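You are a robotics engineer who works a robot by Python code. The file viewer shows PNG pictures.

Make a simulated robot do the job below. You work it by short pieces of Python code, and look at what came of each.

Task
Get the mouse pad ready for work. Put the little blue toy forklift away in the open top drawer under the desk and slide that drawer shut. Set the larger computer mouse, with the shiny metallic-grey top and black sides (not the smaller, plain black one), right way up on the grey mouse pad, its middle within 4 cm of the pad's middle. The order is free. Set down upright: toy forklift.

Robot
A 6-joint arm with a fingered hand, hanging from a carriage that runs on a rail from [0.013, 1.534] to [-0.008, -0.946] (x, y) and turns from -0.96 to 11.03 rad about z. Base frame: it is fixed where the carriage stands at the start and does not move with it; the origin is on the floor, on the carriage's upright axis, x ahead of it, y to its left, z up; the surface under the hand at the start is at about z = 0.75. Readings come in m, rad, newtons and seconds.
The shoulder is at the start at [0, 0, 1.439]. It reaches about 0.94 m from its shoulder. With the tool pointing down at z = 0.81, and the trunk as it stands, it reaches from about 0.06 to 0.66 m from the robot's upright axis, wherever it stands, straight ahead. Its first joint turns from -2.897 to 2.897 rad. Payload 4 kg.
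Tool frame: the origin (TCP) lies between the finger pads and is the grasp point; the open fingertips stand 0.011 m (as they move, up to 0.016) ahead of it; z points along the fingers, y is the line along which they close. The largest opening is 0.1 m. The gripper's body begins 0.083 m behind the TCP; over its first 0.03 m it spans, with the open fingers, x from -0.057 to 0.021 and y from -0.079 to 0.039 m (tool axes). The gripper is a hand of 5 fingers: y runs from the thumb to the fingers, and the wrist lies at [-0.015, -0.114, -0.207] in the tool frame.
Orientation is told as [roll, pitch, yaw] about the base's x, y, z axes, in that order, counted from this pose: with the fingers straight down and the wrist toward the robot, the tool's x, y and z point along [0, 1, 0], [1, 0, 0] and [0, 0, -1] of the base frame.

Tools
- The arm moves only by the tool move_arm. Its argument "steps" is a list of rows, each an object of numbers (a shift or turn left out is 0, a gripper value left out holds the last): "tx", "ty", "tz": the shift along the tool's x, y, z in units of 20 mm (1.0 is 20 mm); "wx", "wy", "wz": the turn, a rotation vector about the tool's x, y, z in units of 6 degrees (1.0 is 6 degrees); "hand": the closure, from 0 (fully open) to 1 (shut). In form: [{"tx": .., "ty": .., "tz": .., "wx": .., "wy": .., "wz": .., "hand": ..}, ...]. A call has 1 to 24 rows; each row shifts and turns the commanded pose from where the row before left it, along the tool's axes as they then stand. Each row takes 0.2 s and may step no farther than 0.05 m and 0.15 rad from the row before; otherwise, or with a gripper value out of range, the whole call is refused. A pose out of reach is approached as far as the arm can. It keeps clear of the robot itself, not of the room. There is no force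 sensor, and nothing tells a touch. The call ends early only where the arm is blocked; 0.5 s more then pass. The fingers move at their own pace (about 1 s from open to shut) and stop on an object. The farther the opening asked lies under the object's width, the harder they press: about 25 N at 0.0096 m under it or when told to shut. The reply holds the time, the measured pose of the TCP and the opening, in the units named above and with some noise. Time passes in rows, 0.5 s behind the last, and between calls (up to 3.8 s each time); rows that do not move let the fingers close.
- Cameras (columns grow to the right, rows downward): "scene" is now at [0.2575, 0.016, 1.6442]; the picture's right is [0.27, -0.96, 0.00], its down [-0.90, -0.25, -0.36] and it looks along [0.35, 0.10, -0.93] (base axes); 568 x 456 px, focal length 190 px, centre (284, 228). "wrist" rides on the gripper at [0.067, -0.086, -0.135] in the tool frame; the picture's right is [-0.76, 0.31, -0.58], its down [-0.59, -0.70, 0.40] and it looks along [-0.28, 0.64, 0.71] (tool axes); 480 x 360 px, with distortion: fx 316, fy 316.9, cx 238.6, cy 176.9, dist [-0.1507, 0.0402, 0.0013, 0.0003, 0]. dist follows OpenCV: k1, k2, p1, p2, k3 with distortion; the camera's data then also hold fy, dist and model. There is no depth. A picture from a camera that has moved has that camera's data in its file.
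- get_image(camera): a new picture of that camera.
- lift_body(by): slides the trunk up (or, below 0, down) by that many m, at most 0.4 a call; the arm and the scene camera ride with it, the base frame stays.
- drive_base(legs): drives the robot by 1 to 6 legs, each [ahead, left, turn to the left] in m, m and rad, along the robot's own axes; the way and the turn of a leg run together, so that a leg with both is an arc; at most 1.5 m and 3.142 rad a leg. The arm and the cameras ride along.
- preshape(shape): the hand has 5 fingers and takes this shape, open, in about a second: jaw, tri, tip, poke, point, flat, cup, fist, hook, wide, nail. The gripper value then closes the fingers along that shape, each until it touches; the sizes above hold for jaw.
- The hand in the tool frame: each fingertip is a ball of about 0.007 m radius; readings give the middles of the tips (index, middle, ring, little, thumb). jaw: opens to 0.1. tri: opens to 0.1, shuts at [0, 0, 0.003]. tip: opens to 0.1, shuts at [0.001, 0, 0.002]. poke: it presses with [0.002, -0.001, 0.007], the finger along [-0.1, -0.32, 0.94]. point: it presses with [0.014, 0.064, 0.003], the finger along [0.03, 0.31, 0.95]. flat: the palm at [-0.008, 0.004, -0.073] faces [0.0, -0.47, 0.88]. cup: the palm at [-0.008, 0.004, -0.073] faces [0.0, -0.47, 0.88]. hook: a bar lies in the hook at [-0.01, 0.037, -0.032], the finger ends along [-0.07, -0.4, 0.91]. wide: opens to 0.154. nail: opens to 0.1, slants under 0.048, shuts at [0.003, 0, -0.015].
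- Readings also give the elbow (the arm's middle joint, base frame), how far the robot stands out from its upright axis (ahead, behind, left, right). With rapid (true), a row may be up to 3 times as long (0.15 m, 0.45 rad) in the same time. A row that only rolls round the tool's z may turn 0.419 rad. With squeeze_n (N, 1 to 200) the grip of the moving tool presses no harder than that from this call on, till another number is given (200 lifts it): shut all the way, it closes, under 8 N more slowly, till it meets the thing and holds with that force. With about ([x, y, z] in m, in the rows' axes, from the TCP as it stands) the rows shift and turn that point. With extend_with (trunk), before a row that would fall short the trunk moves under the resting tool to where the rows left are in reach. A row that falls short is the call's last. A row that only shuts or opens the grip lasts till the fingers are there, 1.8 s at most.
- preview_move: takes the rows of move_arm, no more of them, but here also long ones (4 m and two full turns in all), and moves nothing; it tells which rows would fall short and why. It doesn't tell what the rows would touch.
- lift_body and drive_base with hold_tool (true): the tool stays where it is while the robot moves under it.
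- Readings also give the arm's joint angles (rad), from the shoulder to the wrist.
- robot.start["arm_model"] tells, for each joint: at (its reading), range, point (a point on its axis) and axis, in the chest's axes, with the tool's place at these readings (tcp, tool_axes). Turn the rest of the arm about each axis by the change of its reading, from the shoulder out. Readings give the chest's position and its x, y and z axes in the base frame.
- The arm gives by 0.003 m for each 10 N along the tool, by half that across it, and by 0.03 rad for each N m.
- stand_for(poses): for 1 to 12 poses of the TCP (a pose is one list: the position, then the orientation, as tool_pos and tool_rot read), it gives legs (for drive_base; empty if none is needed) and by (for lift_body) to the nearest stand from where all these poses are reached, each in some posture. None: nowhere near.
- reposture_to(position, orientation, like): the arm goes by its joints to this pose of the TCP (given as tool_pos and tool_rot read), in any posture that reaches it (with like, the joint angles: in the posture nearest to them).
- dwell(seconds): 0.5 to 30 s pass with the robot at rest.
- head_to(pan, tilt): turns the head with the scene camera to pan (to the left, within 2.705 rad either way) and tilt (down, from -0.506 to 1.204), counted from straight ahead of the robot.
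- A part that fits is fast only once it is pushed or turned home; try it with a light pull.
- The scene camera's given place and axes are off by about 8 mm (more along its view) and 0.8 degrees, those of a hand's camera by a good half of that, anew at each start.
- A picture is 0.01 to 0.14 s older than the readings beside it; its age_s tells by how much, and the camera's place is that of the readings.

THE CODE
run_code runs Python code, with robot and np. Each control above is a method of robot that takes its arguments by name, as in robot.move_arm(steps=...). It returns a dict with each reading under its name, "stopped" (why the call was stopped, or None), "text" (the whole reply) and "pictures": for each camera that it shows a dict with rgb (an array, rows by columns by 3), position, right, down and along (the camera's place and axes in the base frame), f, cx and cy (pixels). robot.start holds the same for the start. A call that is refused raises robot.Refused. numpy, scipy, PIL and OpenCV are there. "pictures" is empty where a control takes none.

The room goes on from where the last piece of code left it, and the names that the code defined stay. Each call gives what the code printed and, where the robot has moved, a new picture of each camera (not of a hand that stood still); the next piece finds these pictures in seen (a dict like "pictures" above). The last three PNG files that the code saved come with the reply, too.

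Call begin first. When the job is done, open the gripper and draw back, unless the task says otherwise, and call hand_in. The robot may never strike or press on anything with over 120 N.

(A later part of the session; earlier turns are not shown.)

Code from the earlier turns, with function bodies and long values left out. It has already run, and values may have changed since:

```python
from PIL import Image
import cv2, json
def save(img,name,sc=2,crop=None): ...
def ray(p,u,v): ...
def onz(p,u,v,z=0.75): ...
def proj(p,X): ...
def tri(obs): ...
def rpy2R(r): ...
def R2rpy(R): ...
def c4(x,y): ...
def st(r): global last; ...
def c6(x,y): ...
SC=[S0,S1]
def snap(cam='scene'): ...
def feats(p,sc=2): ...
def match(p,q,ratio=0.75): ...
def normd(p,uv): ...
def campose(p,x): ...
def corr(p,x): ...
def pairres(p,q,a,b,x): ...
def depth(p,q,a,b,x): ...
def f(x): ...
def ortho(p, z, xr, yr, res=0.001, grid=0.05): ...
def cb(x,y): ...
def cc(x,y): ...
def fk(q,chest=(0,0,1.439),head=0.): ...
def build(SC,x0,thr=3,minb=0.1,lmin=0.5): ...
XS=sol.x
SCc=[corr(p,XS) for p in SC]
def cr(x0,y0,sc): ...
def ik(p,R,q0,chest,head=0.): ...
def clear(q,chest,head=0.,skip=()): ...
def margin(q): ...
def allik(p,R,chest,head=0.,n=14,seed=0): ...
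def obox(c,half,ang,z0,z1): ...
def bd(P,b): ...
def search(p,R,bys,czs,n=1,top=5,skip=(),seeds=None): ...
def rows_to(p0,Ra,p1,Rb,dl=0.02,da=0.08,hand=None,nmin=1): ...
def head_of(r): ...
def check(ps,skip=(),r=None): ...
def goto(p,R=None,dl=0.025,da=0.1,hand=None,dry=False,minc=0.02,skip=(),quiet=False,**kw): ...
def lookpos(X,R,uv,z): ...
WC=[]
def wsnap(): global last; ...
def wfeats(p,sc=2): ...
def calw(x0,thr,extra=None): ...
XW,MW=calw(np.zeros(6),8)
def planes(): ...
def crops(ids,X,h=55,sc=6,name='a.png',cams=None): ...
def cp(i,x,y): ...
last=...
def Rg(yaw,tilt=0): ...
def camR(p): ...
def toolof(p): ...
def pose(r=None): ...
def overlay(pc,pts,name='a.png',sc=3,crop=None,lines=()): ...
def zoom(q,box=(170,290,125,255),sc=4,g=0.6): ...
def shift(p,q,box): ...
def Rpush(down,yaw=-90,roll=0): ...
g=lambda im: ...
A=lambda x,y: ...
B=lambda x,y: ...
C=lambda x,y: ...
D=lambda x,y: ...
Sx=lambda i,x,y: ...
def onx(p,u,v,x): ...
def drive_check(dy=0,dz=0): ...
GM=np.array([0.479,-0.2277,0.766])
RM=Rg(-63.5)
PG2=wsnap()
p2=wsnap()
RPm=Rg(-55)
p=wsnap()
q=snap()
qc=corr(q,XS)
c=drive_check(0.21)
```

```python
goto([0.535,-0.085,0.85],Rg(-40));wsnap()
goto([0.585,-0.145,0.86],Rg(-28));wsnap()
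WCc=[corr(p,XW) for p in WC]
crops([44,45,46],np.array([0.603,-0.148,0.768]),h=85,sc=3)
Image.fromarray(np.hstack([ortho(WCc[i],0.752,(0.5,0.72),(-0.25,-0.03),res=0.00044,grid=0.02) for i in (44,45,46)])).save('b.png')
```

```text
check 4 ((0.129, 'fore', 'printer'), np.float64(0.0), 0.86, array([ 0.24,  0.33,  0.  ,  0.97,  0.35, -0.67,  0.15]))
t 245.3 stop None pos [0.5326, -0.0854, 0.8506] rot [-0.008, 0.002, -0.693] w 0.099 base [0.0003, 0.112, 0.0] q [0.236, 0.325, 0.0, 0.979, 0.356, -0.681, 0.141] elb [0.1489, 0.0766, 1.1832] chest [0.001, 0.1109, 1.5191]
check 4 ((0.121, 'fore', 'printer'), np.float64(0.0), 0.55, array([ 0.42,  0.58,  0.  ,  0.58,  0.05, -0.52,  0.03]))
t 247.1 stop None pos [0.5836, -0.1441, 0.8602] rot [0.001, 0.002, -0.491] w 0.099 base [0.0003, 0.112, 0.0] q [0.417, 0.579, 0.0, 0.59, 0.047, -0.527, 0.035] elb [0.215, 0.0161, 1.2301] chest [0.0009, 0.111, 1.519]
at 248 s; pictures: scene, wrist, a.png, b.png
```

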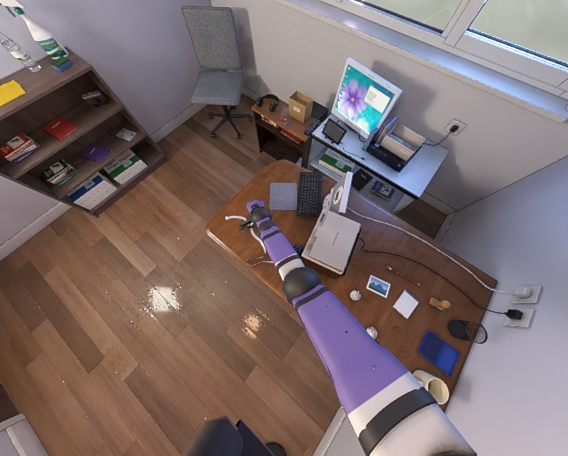

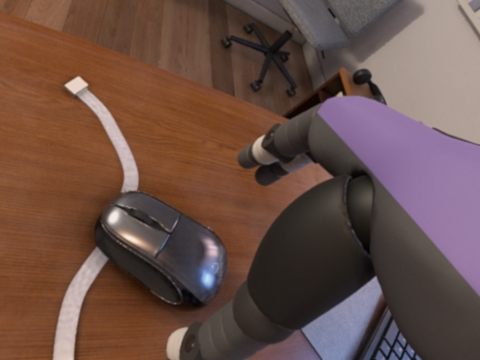

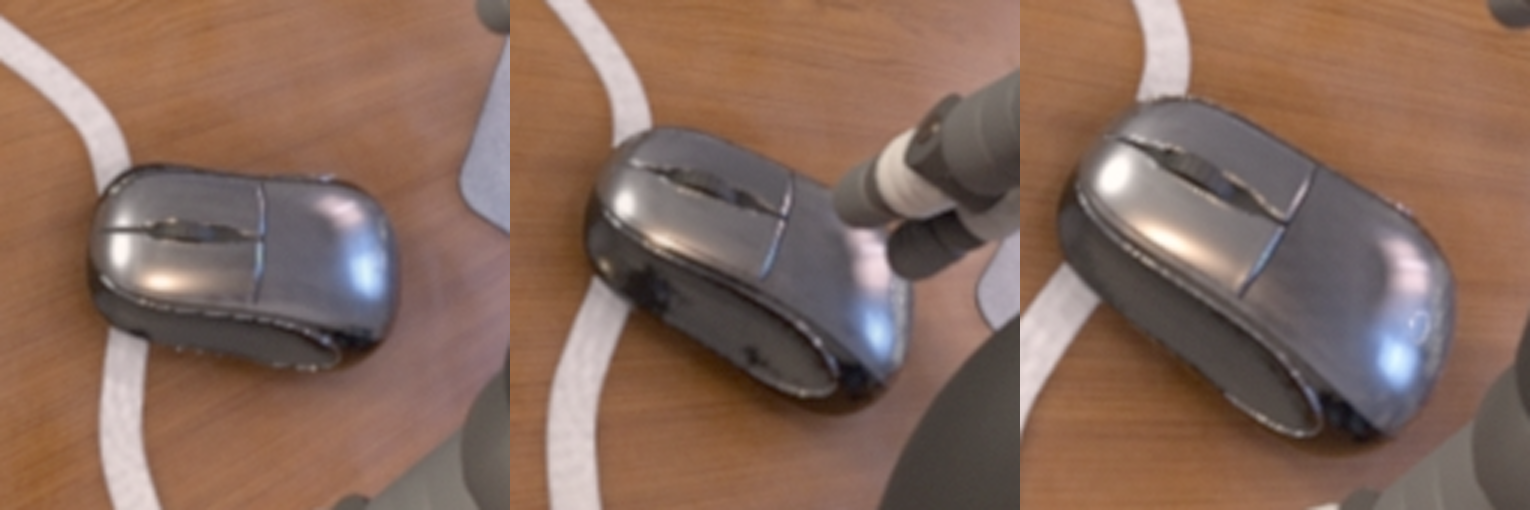

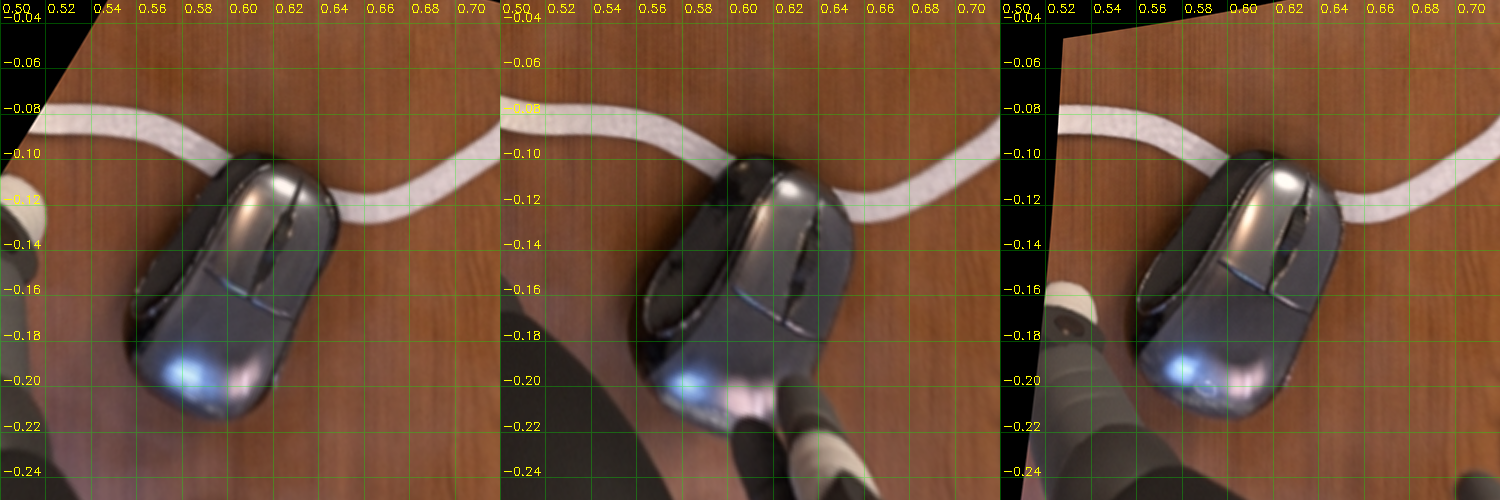

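```python
MP2={}
for nme,o in dict(cross=[(44,264,238),(45,788,217),(46,1286,224)],seamL=[(44,255,303),(45,763,278),(46,1241,294)],seamR=[(44,262,182),(45,792,173),(46,1314,161)],nose=[(44,100,231),(45,628,163),(46,1107,135)],ovalend=[(44,340,352),(45,836,378),(46,1320,418)]).items():
    MP2[nme],e=tri([cp(*a) for a in o]);print(nme,MP2[nme],e)
ax=MP2['nose']-MP2['cross'];print(np.degrees(np.arctan2(ax[1],ax[0])),np.degrees(np.arctan2(*(MP2['seamL']-MP2['seamR'])[1::-1]))-90)
for i in (35,36,37,44,45,46): wfeats(WC[i])
for i,j in ((44,45),(44,46),(45,46),(35,36),(36,37),(35,37)):
    a,b=match(WC[i],WC[j]);a=normd(WC[i],a);b=normd(WC[j],b)
    e=pairres(WC[i],WC[j],a,b,XW);l,X=depth(WC[i],WC[j],a,b,XW);k=(abs(e)<1.5)&(abs(X[:,2]-0.75)<0.012)
    onpad=np.linalg.norm(X[:,:2]-[0.585,-0.368],axis=1)<0.08
    print(i,j,(k&~onpad).sum(),np.median(X[k&~onpad,2]).round(4),(k&onpad).sum(),np.median(X[k&onpad,2]).round(4) if (k&onpad).any() else None)
```

```text
cross [ 0.606  -0.1416  0.7898] [0.0005, 0.0003, 0.0007]
seamL [ 0.5892 -0.1317  0.7856] [0.0001, 0.0002, 0.0003]
seamR [ 0.624  -0.1519  0.7845] [0.0005, 0.0005, 0.0008]
nose [ 0.628  -0.1014  0.7747] [0.002, 0.0018, 0.001]
ovalend [ 0.5624 -0.1565  0.7757] [0.0004, 0.0001, 0.0004]
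61.31038001402714 59.807143976902864
44 45 118 0.7485 0 None
44 46 164 0.747 0 None
45 46 140 0.7503 0 None
35 36 85 0.7475 38 0.7499
36 37 35 0.7458 12 0.7492
35 37 168 0.7451 129 0.7461
at 248 s; pictures: none, as the robot has not moved
```

```python
GM=np.array([0.6025,-0.1485,0.7595]);RM=Rg(-29.5)
for by in (0.11,0.05,0.0,-0.05):
  for cz in (1.40,1.415,1.43,1.445,1.46):
    ch=np.array([0.001,by,cz]);q,e=ik(GM,RM,last['joint angles'],ch)
    if e>1e-3: continue
    cl=min(clear(q,ch+[0,-d,0],skip=('desk',))[0] for d in np.linspace(0,0.22,12))
    q2,e2=ik(np.array([0.585,-0.368,0.763]),Rg(-45),q,ch+[0,-0.22,0])
    print(by,cz,q.round(2),cl,'|',q2.round(2),round(e2,4),clear(q2,ch+[0,-0.22,0],skip=('desk',))[0])
```

```text
0.11 1.4 [ 0.4   0.63  0.    0.56  0.08 -0.55  0.05] (0.031, 'fore', 'printer') | [ 0.31  0.57  0.    0.68  0.34 -0.63  0.18] 0.0 (0.029, 'fore', 'printer')
0.11 1.415 [ 0.4   0.72  0.    0.33  0.08 -0.41  0.06] (0.049, 'fore', 'printer') | [ 0.32  0.61  0.    0.55  0.32 -0.55  0.21] 0.0 (0.043, 'fore', 'printer')
0.05 1.4 [ 0.28  0.52  0.    0.76  0.18 -0.64  0.08] (0.014, 'fore', 'printer') | [ 0.19  0.5   0.    0.81  0.46 -0.69  0.2 ] 0.0 (0.017, 'fore', 'printer')
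0.05 1.415 [ 0.28  0.55  0.    0.65  0.17 -0.56  0.1 ] (0.026, 'fore', 'printer') | [ 0.19  0.52  0.    0.71  0.43 -0.63  0.23] 0.0 (0.028, 'fore', 'printer')
0.05 1.43 [ 0.28  0.61  0.    0.49  0.16 -0.47  0.12] (0.04, 'fore', 'printer') | [ 0.19  0.57  0.    0.58  0.4  -0.55  0.27] 0.0 (0.041, 'fore', 'printer')
0.0 1.4 [ 0.17  0.47  0.    0.85  0.27 -0.68  0.11] (0.007, 'fore', 'printer') | [ 0.07  0.47  0.    0.85  0.55 -0.72  0.22] 0.0 (0.011, 'fore', 'printer')
0.0 1.415 [ 0.17  0.49  0.    0.75  0.25 -0.61  0.13] (0.017, 'fore', 'printer') | [ 0.08  0.49  0.    0.76  0.52 -0.66  0.26] 0.0 (0.022, 'fore', 'printer')
0.0 1.43 [ 0.17  0.53  0.    0.63  0.24 -0.53  0.15] (0.028, 'fore', 'printer') | [ 0.08  0.52  0.    0.66  0.49 -0.6   0.3 ] 0.0 (0.033, 'fore', 'printer')
0.0 1.445 [ 0.18  0.6   0.    0.46  0.22 -0.43  0.18] (0.044, 'fore', 'printer') | [ 0.09  0.57  0.    0.5   0.46 -0.51  0.35] 0.0 (0.046, 'fore', 'printer')
-0.05 1.4 [ 0.06  0.44  0.    0.89  0.36 -0.7   0.14] (0.003, 'fore', 'printer') | [-0.04  0.46  0.    0.86  0.64 -0.74  0.25] 0.0 (0.009, 'fore', 'printer')
-0.05 1.415 [ 0.06  0.47  0.    0.8   0.34 -0.64  0.17] (0.013, 'fore', 'printer') | [-0.03  0.48  0.    0.78  0.6  -0.68  0.3 ] 0.0 (0.019, 'fore', 'printer')
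-0.05 1.43 [ 0.06  0.5   0.    0.69  0.32 -0.57  0.19] (0.023, 'fore', 'printer') | [-0.03  0.51  0.    0.67  0.57 -0.62  0.35] 0.0 (0.03, 'fore', 'printer')
-0.05 1.445 [ 0.06  0.55  0.    0.55  0.3  -0.48  0.23] (0.036, 'fore', 'printer') | [-0.02  0.56  0.    0.53  0.53 -0.54  0.4 ] 0.0 (0.041, 'fore', 'printer')
-0.05 1.46 [ 0.07  0.69  0.    0.21  0.27 -0.29  0.28] (0.059, 'fore', 'printer') | [-0.02  0.7   0.    0.2   0.48 -0.37  0.5 ] 0.0003 (0.065, 'fore', 'printer')
at 248 s; pictures: none, as the robot has not moved
```

```python
GM[2]=0.759
goto(GM+[0,0,0.109+0.04],RM,hand=0.08)
r=st(robot.lift_body(by=-0.109))
p=wsnap();print(toolof(p)[0],R2rpy(toolof(p)[1]))
overlay(corr(p,XW),list(MP2.values()),sc=3,crop=(60,120,340,360))
```

```text
check 3 ((0.141, 'fore', 'printer'), np.float64(0.0), 0.63, array([ 0.4 ,  0.56,  0.  ,  0.79,  0.09, -0.7 ,  0.03]))
t 248.7 stop None pos [0.6015, -0.1475, 0.9086] rot [0.005, 0.001, -0.513] w 0.0941 base [0.0003, 0.112, 0.0] q [0.4, 0.555, 0.0, 0.796, 0.084, -0.705, 0.035] elb [0.2111, 0.0206, 1.2227] chest [0.001, 0.1109, 1.5191]
t 250.6 stop None pos [0.6015, -0.1466, 0.7988] rot [0.005, 0.001, -0.513] w 0.094 base [0.0003, 0.112, 0.0] q [0.401, 0.557, 0.0, 0.791, 0.084, -0.702, 0.035] elb [0.2076, 0.0227, 1.1159] chest [0.0001, 0.1125, 1.4118]
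[ 0.6011 -0.1482  0.7991] [ 0.0034 -0.0002 -0.5109]
at 251 s; pictures: scene, wrist, a.png
```

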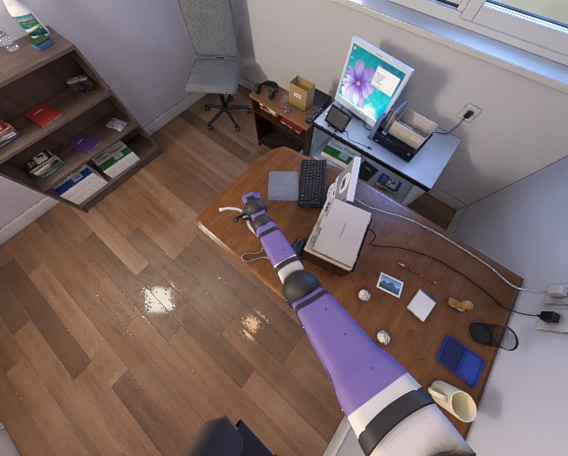

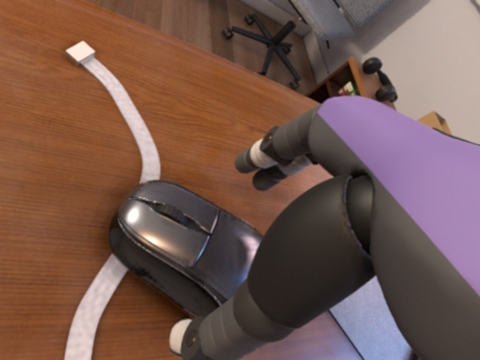

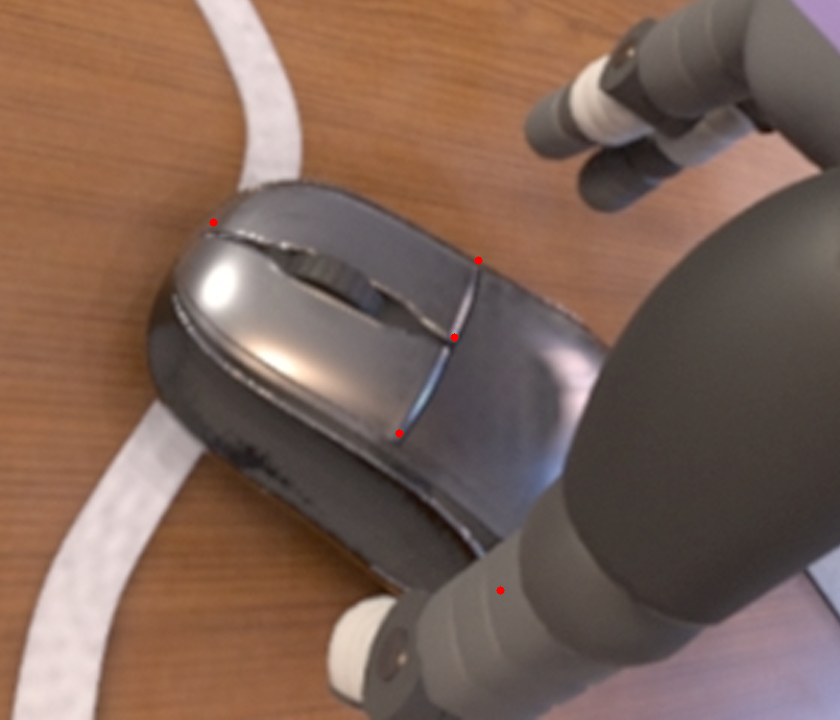

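```python
r=st(robot.lift_body(by=0.04))
r=st(robot.preshape(shape='jaw'))
for h in (0.4,0.08):
    r=robot.move_arm(steps=[dict(hand=h)]);print(r['gripper_width'],r['fingertips'])
r=st(robot.lift_body(by=-0.04))
GM=np.array([0.6035,-0.1465,0.759])
goto(GM+[0,0,0.006],RM,dl=0.006)
p=wsnap();print(toolof(p)[0],R2rpy(toolof(p)[1]),last['fingertips'])
t,R=toolof(p)
robot.move_arm(steps=[dict(tz=(t[2]-GM[2])/0.02/3)]*3)
p0=wsnap();print(toolof(p0)[0],R2rpy(toolof(p0)[1]),last['fingertips'])
```

```text
t 252.3 stop None pos [0.6022, -0.1468, 0.8406] rot [0.005, -0.001, -0.513] w 0.094 base [0.0003, 0.112, 0.0] q [0.401, 0.553, 0.0, 0.801, 0.084, -0.709, 0.035] elb [0.2107, 0.023, 1.153] chest [0.0008, 0.1109, 1.4487]
t 253.2 stop None pos [0.602, -0.1468, 0.8405] rot [0.005, 0.001, -0.513] w 0.0998 base [0.0003, 0.112, 0.0] q [0.401, 0.553, 0.0, 0.799, 0.084, -0.709, 0.035] elb [0.2107, 0.023, 1.153] chest [0.0008, 0.1109, 1.4488]
0.0606 [[0.0061, 0.0373, 0.0032], [-0.0113, 0.0372, 0.004], [-0.0268, 0.038, -0.0001], [-0.0434, 0.0385, -0.0136], [-0.0002, -0.0368, 0.0027]]
0.0912 [[0.0063, 0.0525, 0.0012], [-0.0116, 0.053, 0.0042], [-0.0271, 0.053, 0.0003], [-0.0432, 0.0507, -0.019], [-0.0002, -0.0532, 0.0025]]
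t 256.9 stop None pos [0.6014, -0.1469, 0.7988] rot [0.005, 0.001, -0.513] w 0.0913 base [0.0003, 0.112, 0.0] q [0.401, 0.557, 0.0, 0.791, 0.084, -0.702, 0.035] elb [0.2125, 0.0218, 1.1167] chest [0.0008, 0.1115, 1.4113]
check 6 ((0.071, 'fore', 'printer'), np.float64(0.0), 0.45, array([ 0.4 ,  0.66,  0.  ,  0.48,  0.08, -0.5 ,  0.06]))
t 258.6 stop None pos [0.604, -0.1464, 0.7658] rot [0.003, 0.0, -0.517] w 0.0913 base [0.0003, 0.112, 0.0] q [0.394, 0.651, 0.0, 0.511, 0.082, -0.517, 0.059] elb [0.2341, 0.0119, 1.1397] chest [0.0009, 0.1115, 1.4113]
[ 0.6039 -0.1462  0.7651] [ 0.0033 -0.0002 -0.5181] [[0.0063, 0.0525, 0.0012], [-0.0116, 0.053, 0.0042], [-0.0269, 0.0537, -0.0002], [-0.0432, 0.0507, -0.019], [-0.0002, -0.0532, 0.0025]]
[ 0.6052 -0.1467  0.7607] [ 0.0041 -0.0001 -0.52  ] [[0.0063, 0.0525, 0.0012], [-0.0116, 0.053, 0.0042], [-0.0269, 0.0537, -0.0002], [-0.0432, 0.0507, -0.019], [0.0003, -0.0536, 0.0034]]
at 261 s; pictures: scene, wrist
```

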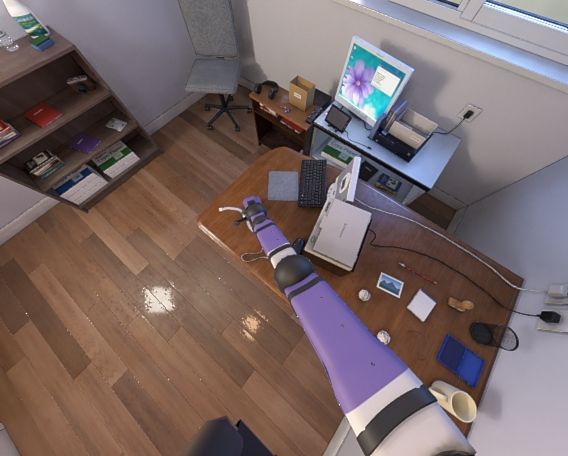

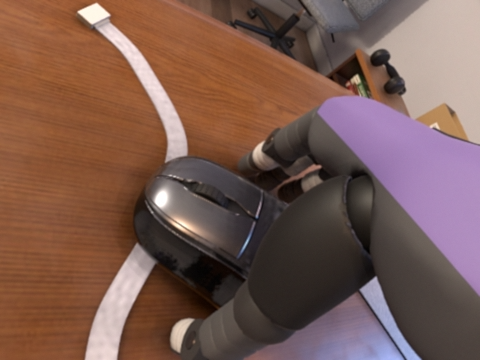

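```python
r=st(robot.move_arm(steps=[dict(hand=0.2),dict(hand=0.3)],squeeze_n=15))
r=st(robot.move_arm(steps=[dict(hand=1.0),dict(),dict()],squeeze_n=15))
PG2=wsnap();print(toolof(PG2)[0],R2rpy(toolof(PG2)[1]),last['fingertips'],last['gripper_width'])
r=st(robot.move_arm(steps=[dict(tz=-0.1)]*6))
p1=wsnap();print(toolof(p1)[0],last['fingertips'],last['gripper_width'])
robot.dwell(seconds=4);p2=wsnap();print(last['fingertips'],last['gripper_width'])
def track(p,q,pts=((190,188),(243,255),(160,178),(256,218))):
    a=cv2.cvtColor(p['rgb'],cv2.COLOR_RGB2GRAY);b=cv2.cvtColor(q['rgb'],cv2.COLOR_RGB2GRAY)
    P=np.array(pts,'f4').reshape(-1,1,2);Q,s_,_=cv2.calcOpticalFlowPyrLK(a,b,P,None,winSize=(17,17),maxLevel=2)
    return (Q-P)[:,0].round(1).tolist()
print(track(PG2,p1),track(p1,p2))
Image.fromarray(np.hstack([zoom(q,(130,350,110,310),2,0.7) for q in (p0,PG2,p1,p2)])).save('a.png')
```

```text
t 261.8 stop None pos [0.6054, -0.1464, 0.7623] rot [-0.001, -0.002, -0.52] w 0.0667 base [0.0003, 0.112, -0.002] q [0.393, 0.688, 0.0, 0.424, 0.084, -0.468, 0.063] elb [0.2446, 0.0061, 1.147] chest [0.0012, 0.1113, 1.4112]
t 262.8 stop None pos [0.6051, -0.1462, 0.7622] rot [-0.001, 0.004, -0.518] w 0.0615 base [0.0003, 0.112, -0.002] q [0.394, 0.689, 0.0, 0.421, 0.082, -0.469, 0.063] elb [0.2447, 0.0072, 1.1483] chest [0.001, 0.1114, 1.4113]
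[ 0.6047 -0.1474  0.7617] [-0.0002 -0.0007 -0.5189] [[0.0063, 0.0368, 0.005], [-0.0111, 0.0382, 0.0045], [-0.0281, 0.0397, 0.0001], [-0.0421, 0.0348, -0.0132], [0.0013, -0.0388, 0.0031]] 0.0611
t 264.9 stop None pos [0.6042, -0.1461, 0.7719] rot [0.0, -0.005, -0.519] w 0.0606 base [0.0003, 0.112, 0.0] q [0.393, 0.627, 0.0, 0.574, 0.089, -0.552, 0.052] elb [0.2269, 0.0166, 1.1327] chest [0.0009, 0.1115, 1.4113]
[ 0.6035 -0.1472  0.7718] [[0.0063, 0.0368, 0.005], [-0.0107, 0.0385, 0.0043], [-0.0281, 0.0397, 0.0001], [-0.0421, 0.0348, -0.0132], [0.001, -0.0363, 0.0032]] 0.0606
[[0.006, 0.0385, 0.0043], [-0.0107, 0.0385, 0.0043], [-0.0279, 0.0393, -0.0003], [-0.0435, 0.0368, -0.0141], [-0.0004, -0.0373, 0.003]] 0.06
[[1.2000000476837158, -0.20000000298023224], [0.699999988079071, -0.20000000298023224], [-0.4000000059604645, -0.10000000149011612], [0.6000000238418579, 0.10000000149011612]] [[1.100000023841858, 0.8999999761581421], [1.399999976158142, 1.100000023841858], [-0.10000000149011612, 0.699999988079071], [1.100000023841858, 0.6000000238418579]]
at 270 s; pictures: scene, wrist, a.png
```

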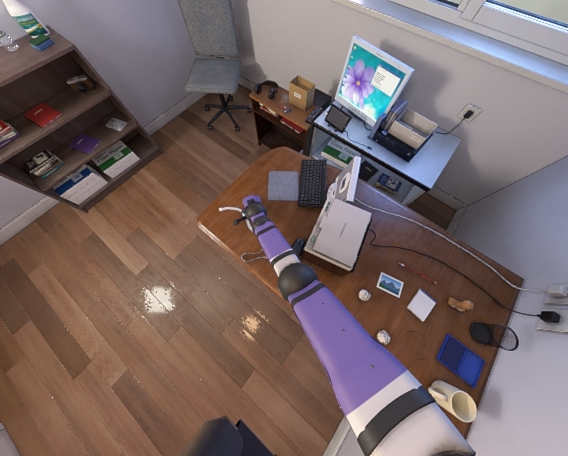

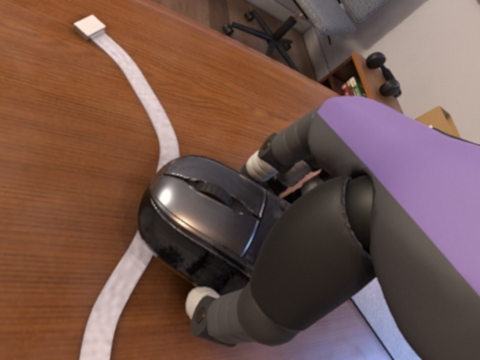

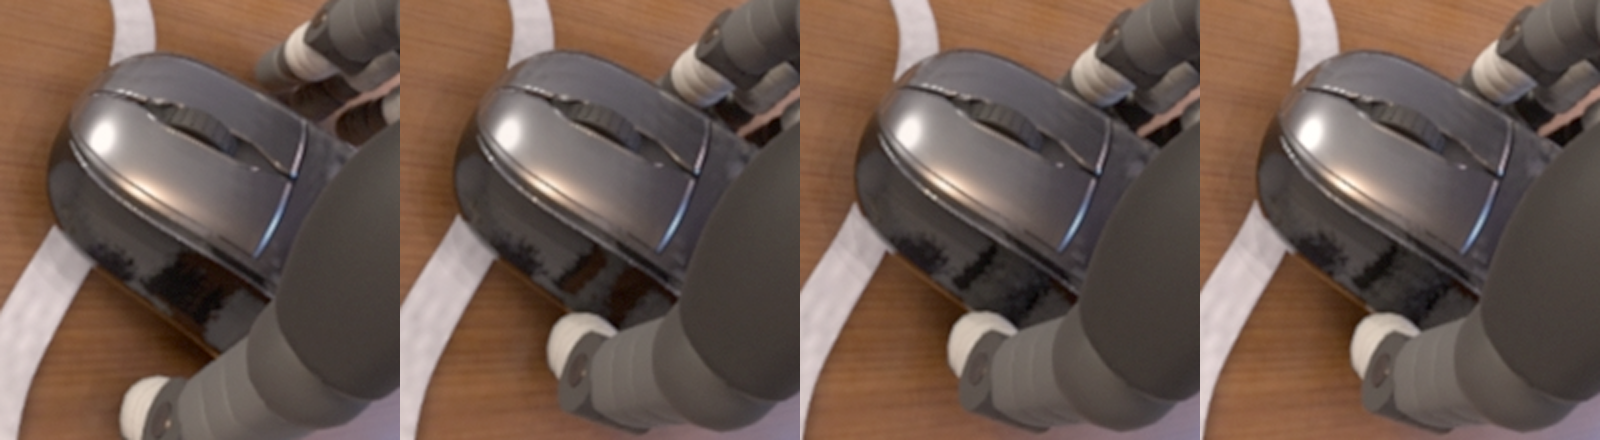

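```python
def held(): assert last['gripper_width']>0.055,last['gripper_width']
r=st(robot.lift_body(by=0.004));held()
c=drive_check(-0.22);print(c);assert c[0]>0.035
r=st(robot.drive_base(legs=[[0,-0.11,0]]));held()
r=st(robot.drive_base(legs=[[0,-0.11,0]]));held()
t,R=pose();print(t)
goto([0.587,-0.367,t[2]],Rg(-45),dl=0.004,da=0.04);held()
p3=wsnap();print(toolof(p3)[0],R2rpy(toolof(p3)[1]),last['gripper_width'],track(PG2,p3))
Image.fromarray(np.hstack([zoom(q,(130,350,110,310),3,0.7) for q in (PG2,p3)])).save('a.png')
```

```text
t 270.7 stop None pos [0.6038, -0.1461, 0.7752] rot [0.0, -0.003, -0.519] w 0.0602 base [0.0003, 0.112, 0.0] q [0.393, 0.623, 0.0, 0.585, 0.089, -0.559, 0.052] elb [0.2293, 0.0151, 1.137] chest [0.0006, 0.112, 1.4137]
(0.042, 'fore', 'printer')
t 272.1 stop None pos [0.603, -0.2555, 0.7769] rot [0.0, -0.003, -0.519] w 0.0607 base [0.0017, 0.003, -0.003] q [0.393, 0.623, 0.0, 0.585, 0.089, -0.559, 0.052] elb [0.2275, -0.092, 1.1357] chest [0.0001, 0.0025, 1.4136]
t 273.4 stop None pos [0.6017, -0.3651, 0.777] rot [0.0, -0.003, -0.519] w 0.0611 base [0.0019, -0.1034, -0.004] q [0.393, 0.623, 0.0, 0.585, 0.089, -0.559, 0.052] elb [0.2266, -0.2019, 1.1321] chest [0.0003, -0.1081, 1.4131]
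[ 0.6027 -0.3661  0.7762]
check 7 ((0.04, 'fore', 'printer'), np.float64(0.0), 0.58, array([ 0.31,  0.58,  0.  ,  0.65,  0.34, -0.62,  0.18]))
t 276.1 stop None pos [0.5869, -0.3655, 0.7751] rot [0.002, -0.003, -0.785] w 0.0611 base [0.0019, -0.1038, -0.004] q [0.311, 0.586, 0.0, 0.646, 0.34, -0.611, 0.188] elb [0.2258, -0.18, 1.1262] chest [0.0004, -0.1084, 1.4131]
[ 0.5865 -0.3648  0.7751] [ 0.0023 -0.002  -0.7849] 0.0611 [[3.0, -0.10000000149011612], [6.699999809265137, -7.199999809265137], [-2.5999999046325684, 9.399999618530273], [2.0999999046325684, -0.30000001192092896]]
at 277 s; pictures: scene, wrist, a.png
```

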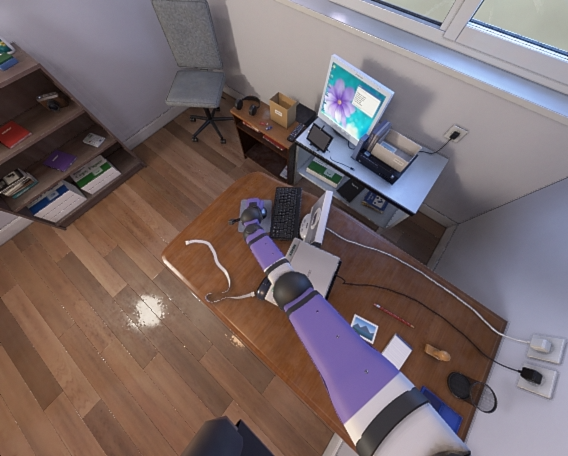

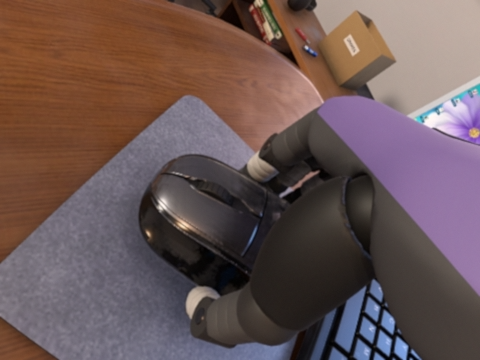

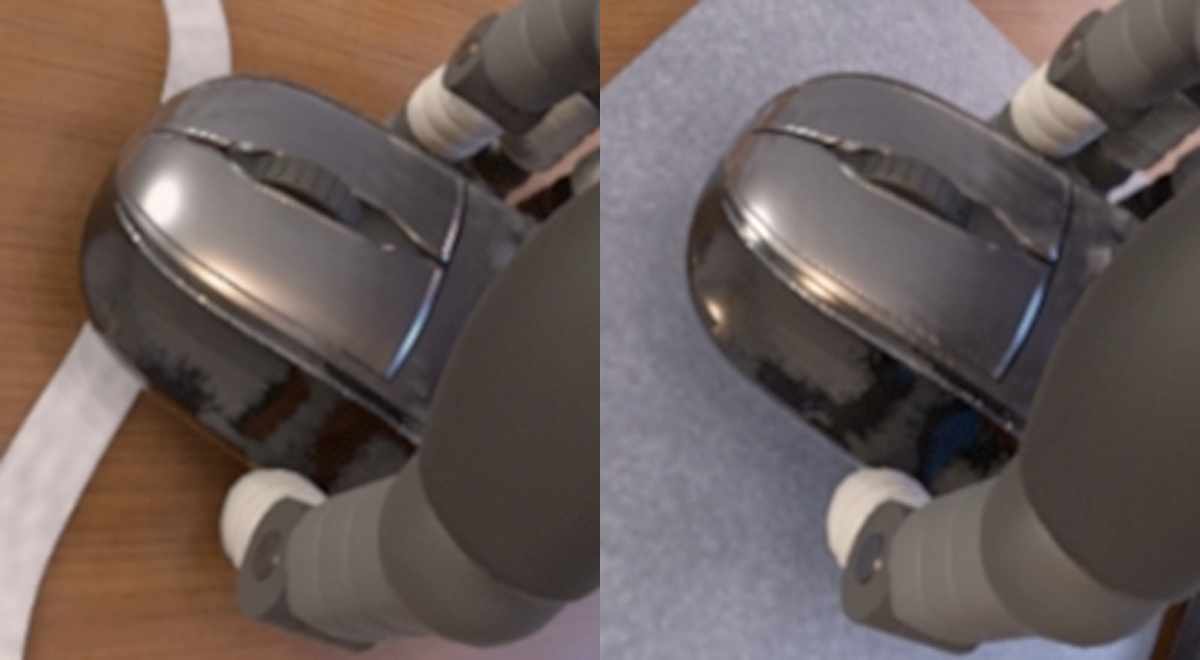

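```python
t,R=pose()
goto([0.5865,-0.367,0.7645],R,dl=0.003)
p4=wsnap();print(toolof(p4)[0],last['gripper_width'],last['fingertips'])
r=st(robot.move_arm(steps=[dict(hand=0.42),dict(hand=0.36),dict(hand=0.28),dict(hand=0.16)]))
p5=wsnap()
r=st(robot.move_arm(steps=[dict(tz=-0.3)]*6))
r=st(robot.lift_body(by=0.07))
p6=wsnap();print(len(WC)-1)
Image.fromarray(np.hstack([zoom(q,(130,350,110,310),3,0.7) for q in (p4,p5)])).save('a.png')
```

```text
check 4 ((0.041, 'fore', 'printer'), np.float64(0.0), 0.53, array([ 0.32,  0.61,  0.  ,  0.56,  0.32, -0.55,  0.21]))
t 277.8 stop None pos [0.5867, -0.3691, 0.7647] rot [0.002, -0.003, -0.785] w 0.0611 base [0.0019, -0.1038, -0.004] q [0.318, 0.621, 0.0, 0.55, 0.323, -0.552, 0.209] elb [0.2332, -0.1862, 1.1307] chest [0.0003, -0.1085, 1.4131]
[ 0.5852 -0.3691  0.7651] 0.0618 [[0.006, 0.0385, 0.0043], [-0.0107, 0.0385, 0.0043], [-0.0276, 0.0402, 0.0002], [-0.0433, 0.0493, -0.0192], [-0.0002, -0.0368, 0.0027]]
t 280.2 stop None pos [0.5865, -0.3676, 0.7647] rot [0.002, -0.003, -0.785] w 0.0842 base [0.0019, -0.1038, -0.004] q [0.318, 0.625, 0.0, 0.539, 0.321, -0.546, 0.211] elb [0.2338, -0.1872, 1.1355] chest [0.0004, -0.1085, 1.4131]
t 282.3 stop None pos [0.586, -0.3674, 0.8021] rot [0.002, -0.003, -0.785] w 0.0842 base [0.0019, -0.1038, -0.004] q [0.311, 0.543, 0.0, 0.812, 0.374, -0.724, 0.134] elb [0.2114, -0.1768, 1.116] chest [0.0004, -0.1085, 1.4131]
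t 283.8 stop None pos [0.585, -0.3681, 0.8715] rot [0.002, -0.003, -0.785] w 0.0842 base [0.0019, -0.1038, -0.004] q [0.311, 0.543, 0.0, 0.806, 0.374, -0.721, 0.136] elb [0.2133, -0.1739, 1.1883] chest [-0.0009, -0.1072, 1.4844]
56
at 284 s; pictures: scene, wrist, a.png
```

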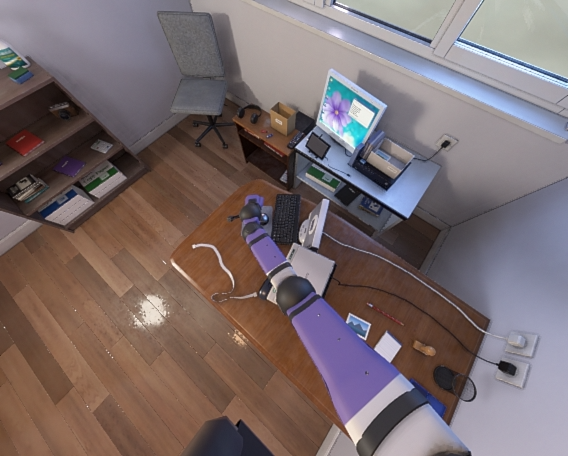

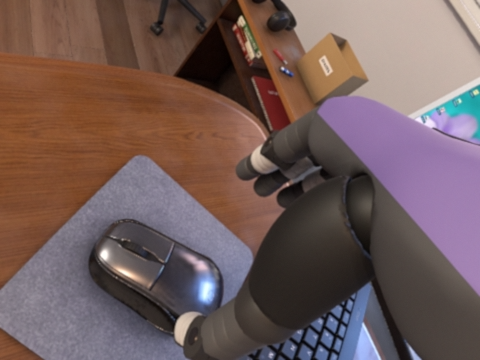

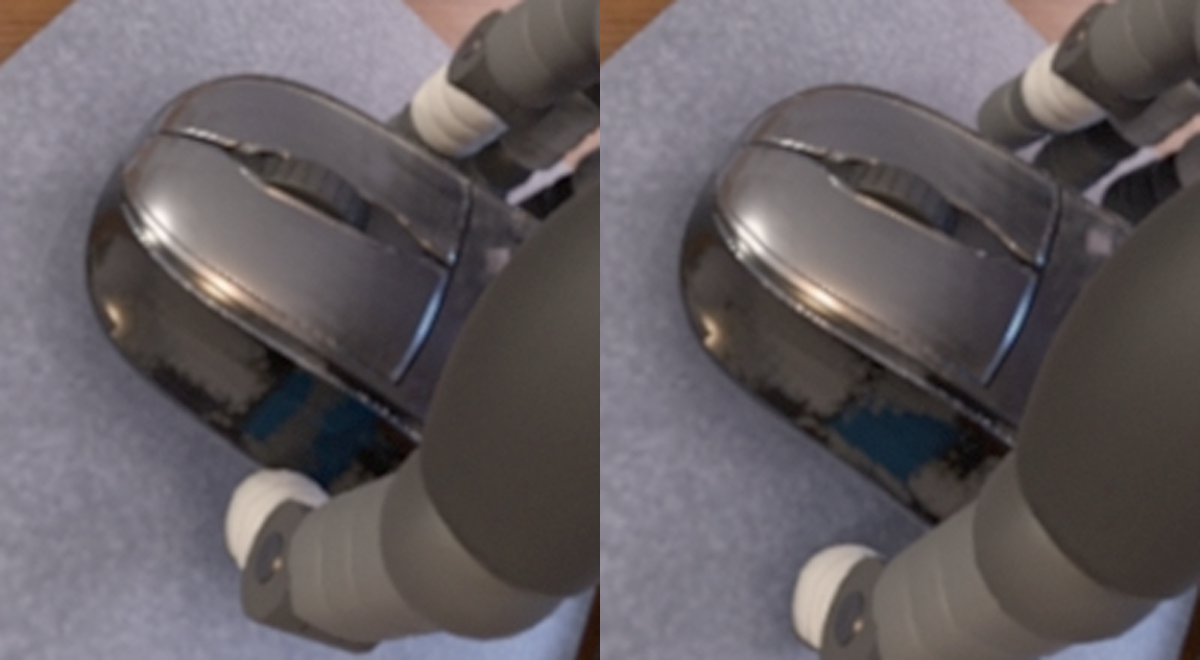

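```python
r=st(robot.lift_body(by=0.035))
goto([0.53,-0.33,0.93],Rg(-45),hand=0.0);pa=wsnap()
pac=corr(pa,XW)
im0=ortho(corr(WC[35],XW),0.75,(0.46,0.71),(-0.5,-0.25),res=0.0005,grid=0.02)
im1=ortho(pac,0.75,(0.46,0.71),(-0.5,-0.25),res=0.0005,grid=0.02)
im2=ortho(pac,0.768,(0.46,0.71),(-0.5,-0.25),res=0.0005,grid=0.02)
for im in (im0,im1,im2):
    c=(int((0.585-0.46)/0.0005),int((-0.25+0.368)/0.0005));cv2.circle(im,c,80,(255,0,0),1);cv2.circle(im,c,3,(255,0,0),-1)
Image.fromarray(np.hstack([im0,im1,im2])).save('a.png')
goto([0.50,-0.22,1.03],Rg(-25))
c=drive_check(0.755);print(c);assert c[0]>0.06
r=st(robot.drive_base(legs=[[0,0.755,0]]))
r=st(robot.lift_body(by=-0.08))
r=st(robot.head_to(pan=-1.3,tilt=0.8));robot.dwell(seconds=1)
q=snap()
Image.fromarray(np.vstack([cv2.resize(x['rgb'][170:410,200:490],None,fx=3.5,fy=3.5,interpolation=cv2.INTER_CUBIC) for x in (SC[7],q)])).save('b.png')
Image.fromarray(np.vstack([ortho(x,0.755,(-0.55,0.85),(-0.65,0.1),res=0.0011,grid=0.1) for x in (SCc[7],corr(q,XS))])).save('c.png')
```

```text
t 285.4 stop None pos [0.5879, -0.3691, 0.9061] rot [0.002, -0.003, -0.785] w 0.0842 base [0.0019, -0.1038, -0.004] q [0.311, 0.545, 0.0, 0.805, 0.374, -0.721, 0.136] elb [0.2109, -0.1759, 1.2201] chest [-0.0012, -0.1092, 1.5178]
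check 3 ((0.129, 'fore', 'printer'), np.float64(0.0), 0.92, array([ 0.24,  0.3 ,  0.  ,  1.27,  0.54, -0.92,  0.  ]))
t 286.5 stop None pos [0.5298, -0.3288, 0.9321] rot [0.002, -0.005, -0.785] w 0.0999 base [0.0018, -0.1038, -0.004] q [0.241, 0.3, 0.0, 1.272, 0.543, -0.923, 0.002] elb [0.1387, -0.1449, 1.175] chest [-0.0012, -0.1093, 1.5178]
check 6 ((0.131, 'upper', 'printer'), np.float64(0.0), 0.66, array([ 0.05,  0.17,  0.  ,  1.79,  0.8 , -1.25, -0.46]))
t 288.7 stop None pos [0.5007, -0.2184, 1.0307] rot [0.0, 0.001, -0.438] w 0.0999 base [0.0019, -0.1038, -0.004] q [0.051, 0.166, 0.0, 1.784, 0.796, -1.248, -0.456] elb [0.0988, -0.1163, 1.1589] chest [-0.0013, -0.1092, 1.5178]
(0.131, 'upper', 'printer')
t 292.9 stop None pos [0.5071, 0.5375, 1.031] rot [0.0, 0.0, -0.436] w 0.0999 base [0.0079, 0.6453, 0.006] q [0.052, 0.168, 0.0, 1.784, 0.803, -1.25, -0.461] elb [0.1059, 0.6416, 1.1557] chest [0.0064, 0.646, 1.5185]
t 294.4 stop None pos [0.5085, 0.5361, 0.9503] rot [0.002, 0.0, -0.436] w 0.0999 base [0.0079, 0.6456, 0.006] q [0.052, 0.169, 0.0, 1.785, 0.803, -1.251, -0.463] elb [0.1046, 0.6434, 1.0783] chest [0.0065, 0.6475, 1.4391]
t 295.7 stop None pos [0.5083, 0.536, 0.9498] rot [0.0, 0.002, -0.436] w 0.0999 base [0.0079, 0.6456, 0.006] q [0.052, 0.169, 0.0, 1.784, 0.801, -1.251, -0.461] elb [0.1046, 0.6434, 1.0783] chest [0.0065, 0.6475, 1.4391]
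at 297 s; pictures: scene, wrist, a.png, b.png, c.png
```

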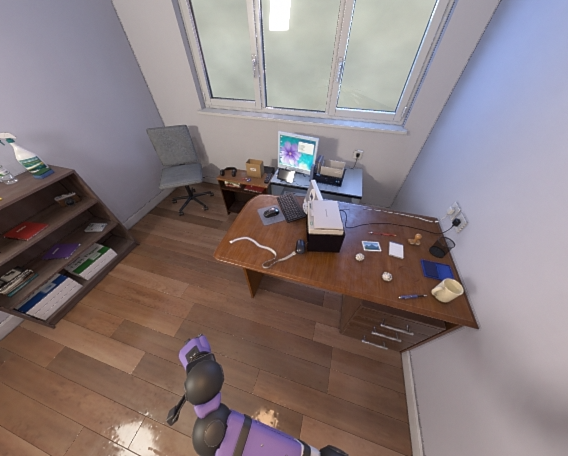

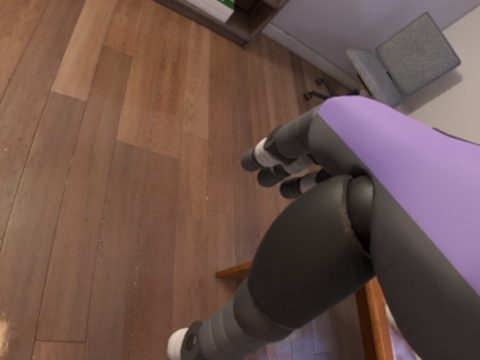

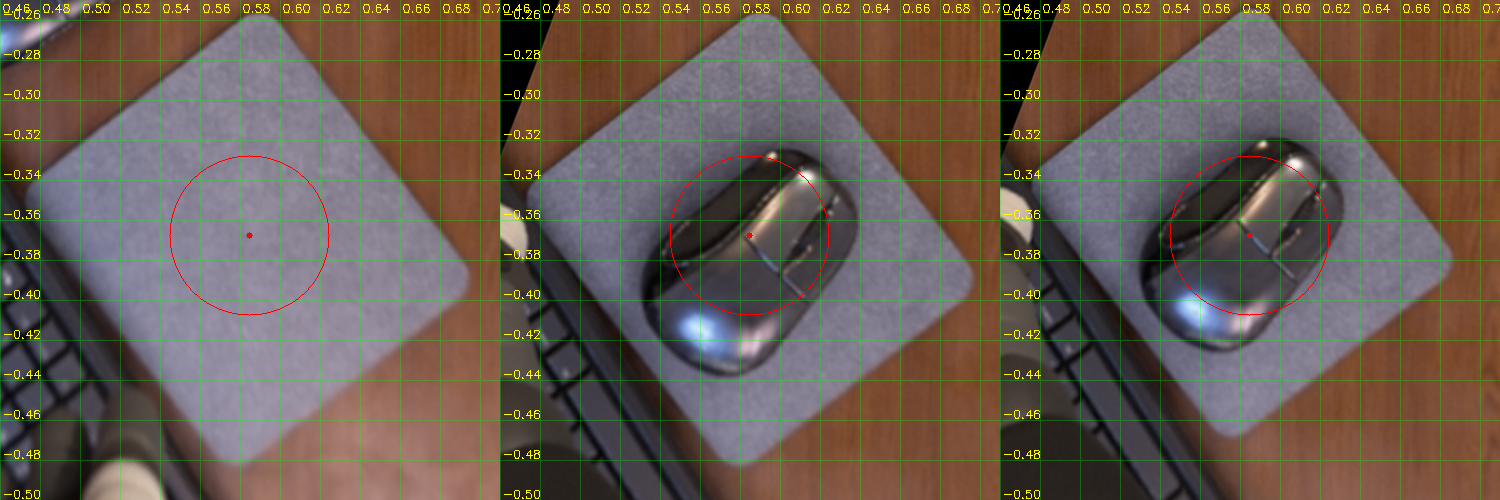

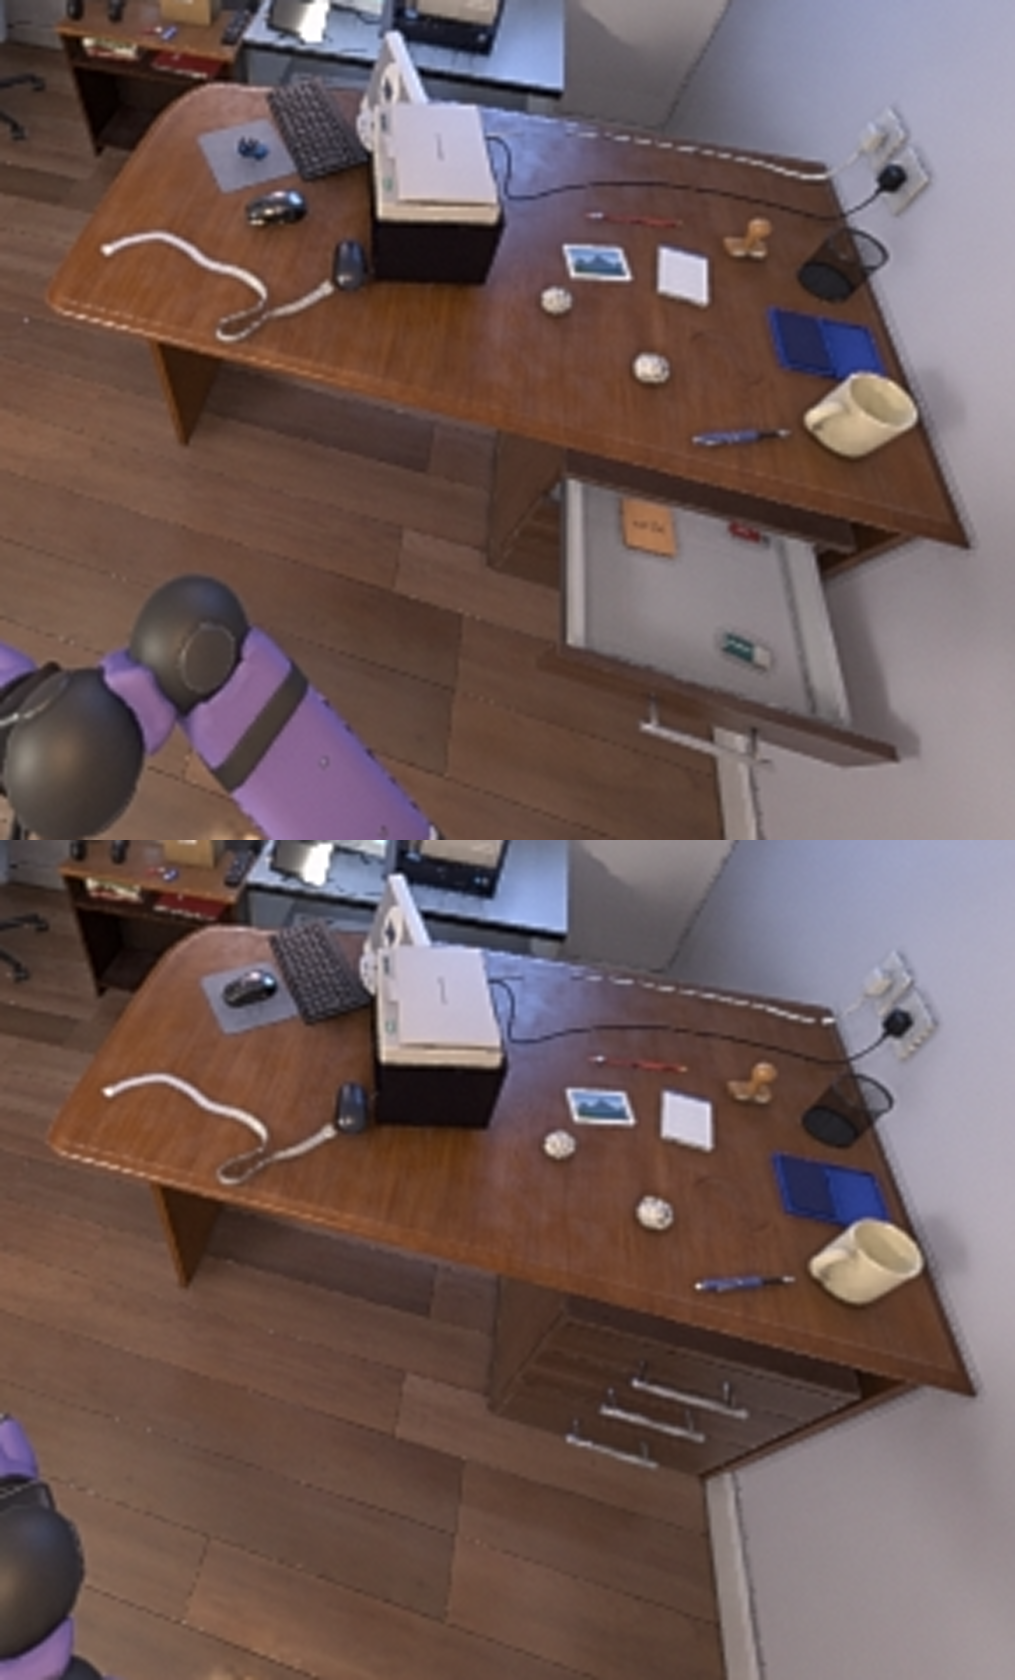

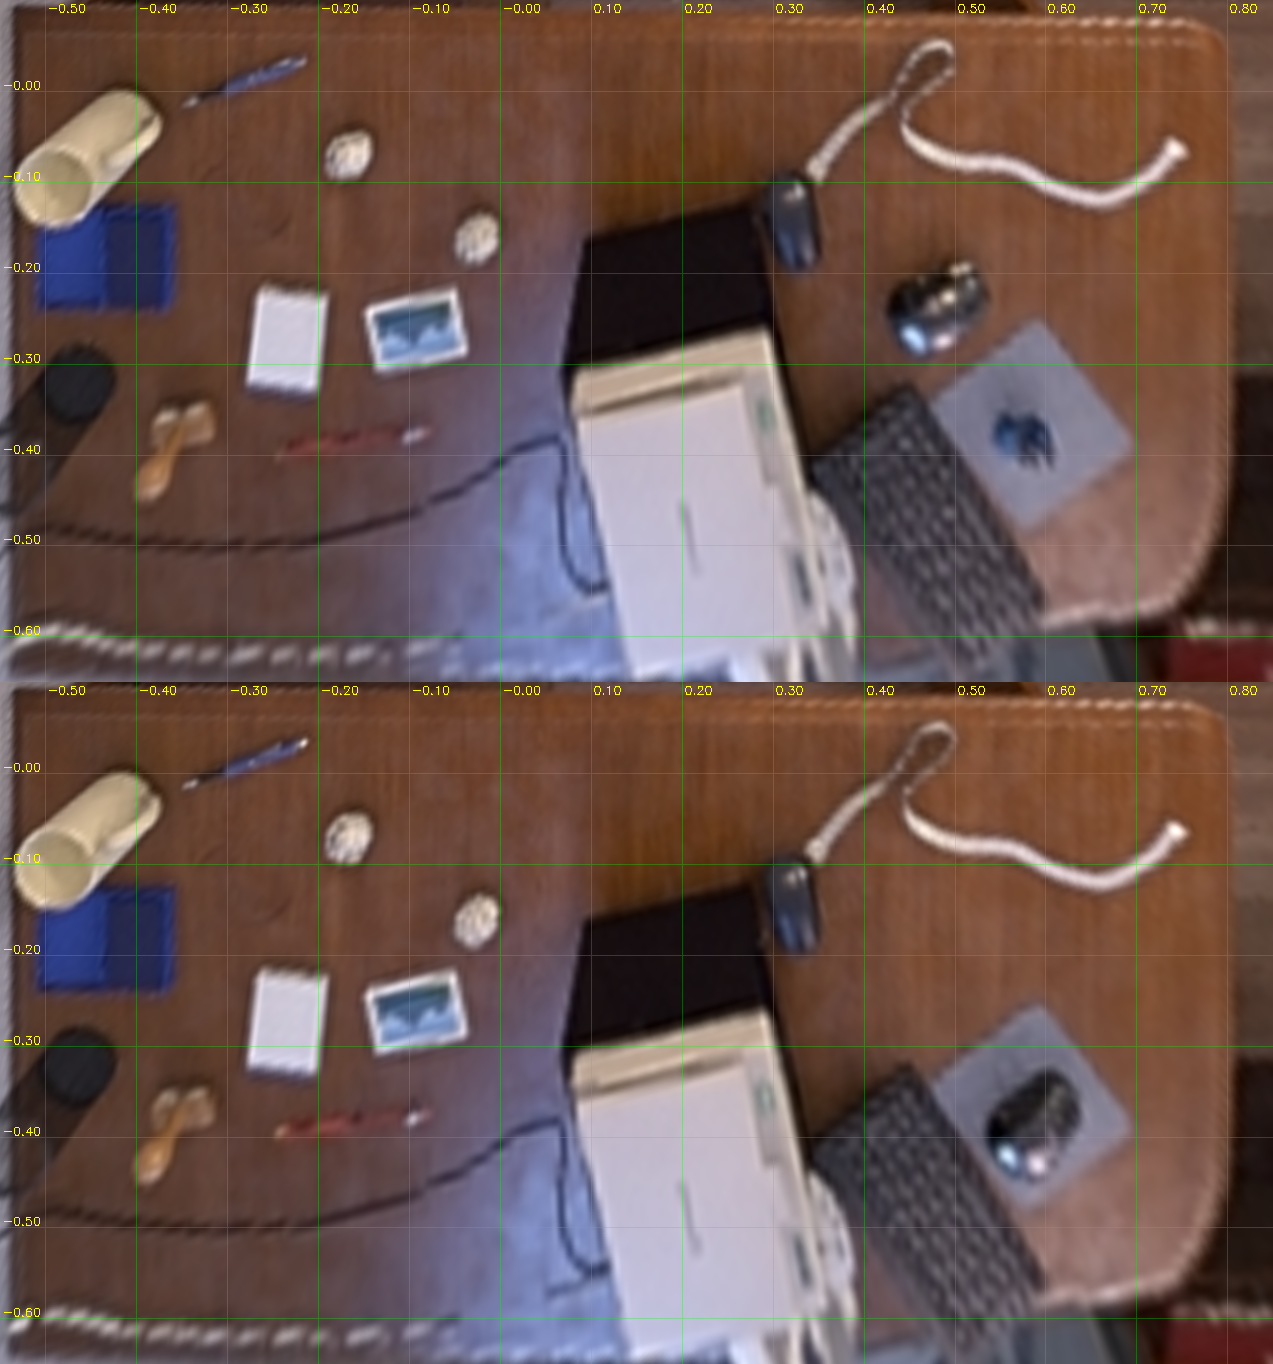

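Request:
hand_in()

```text
Handed in.
```

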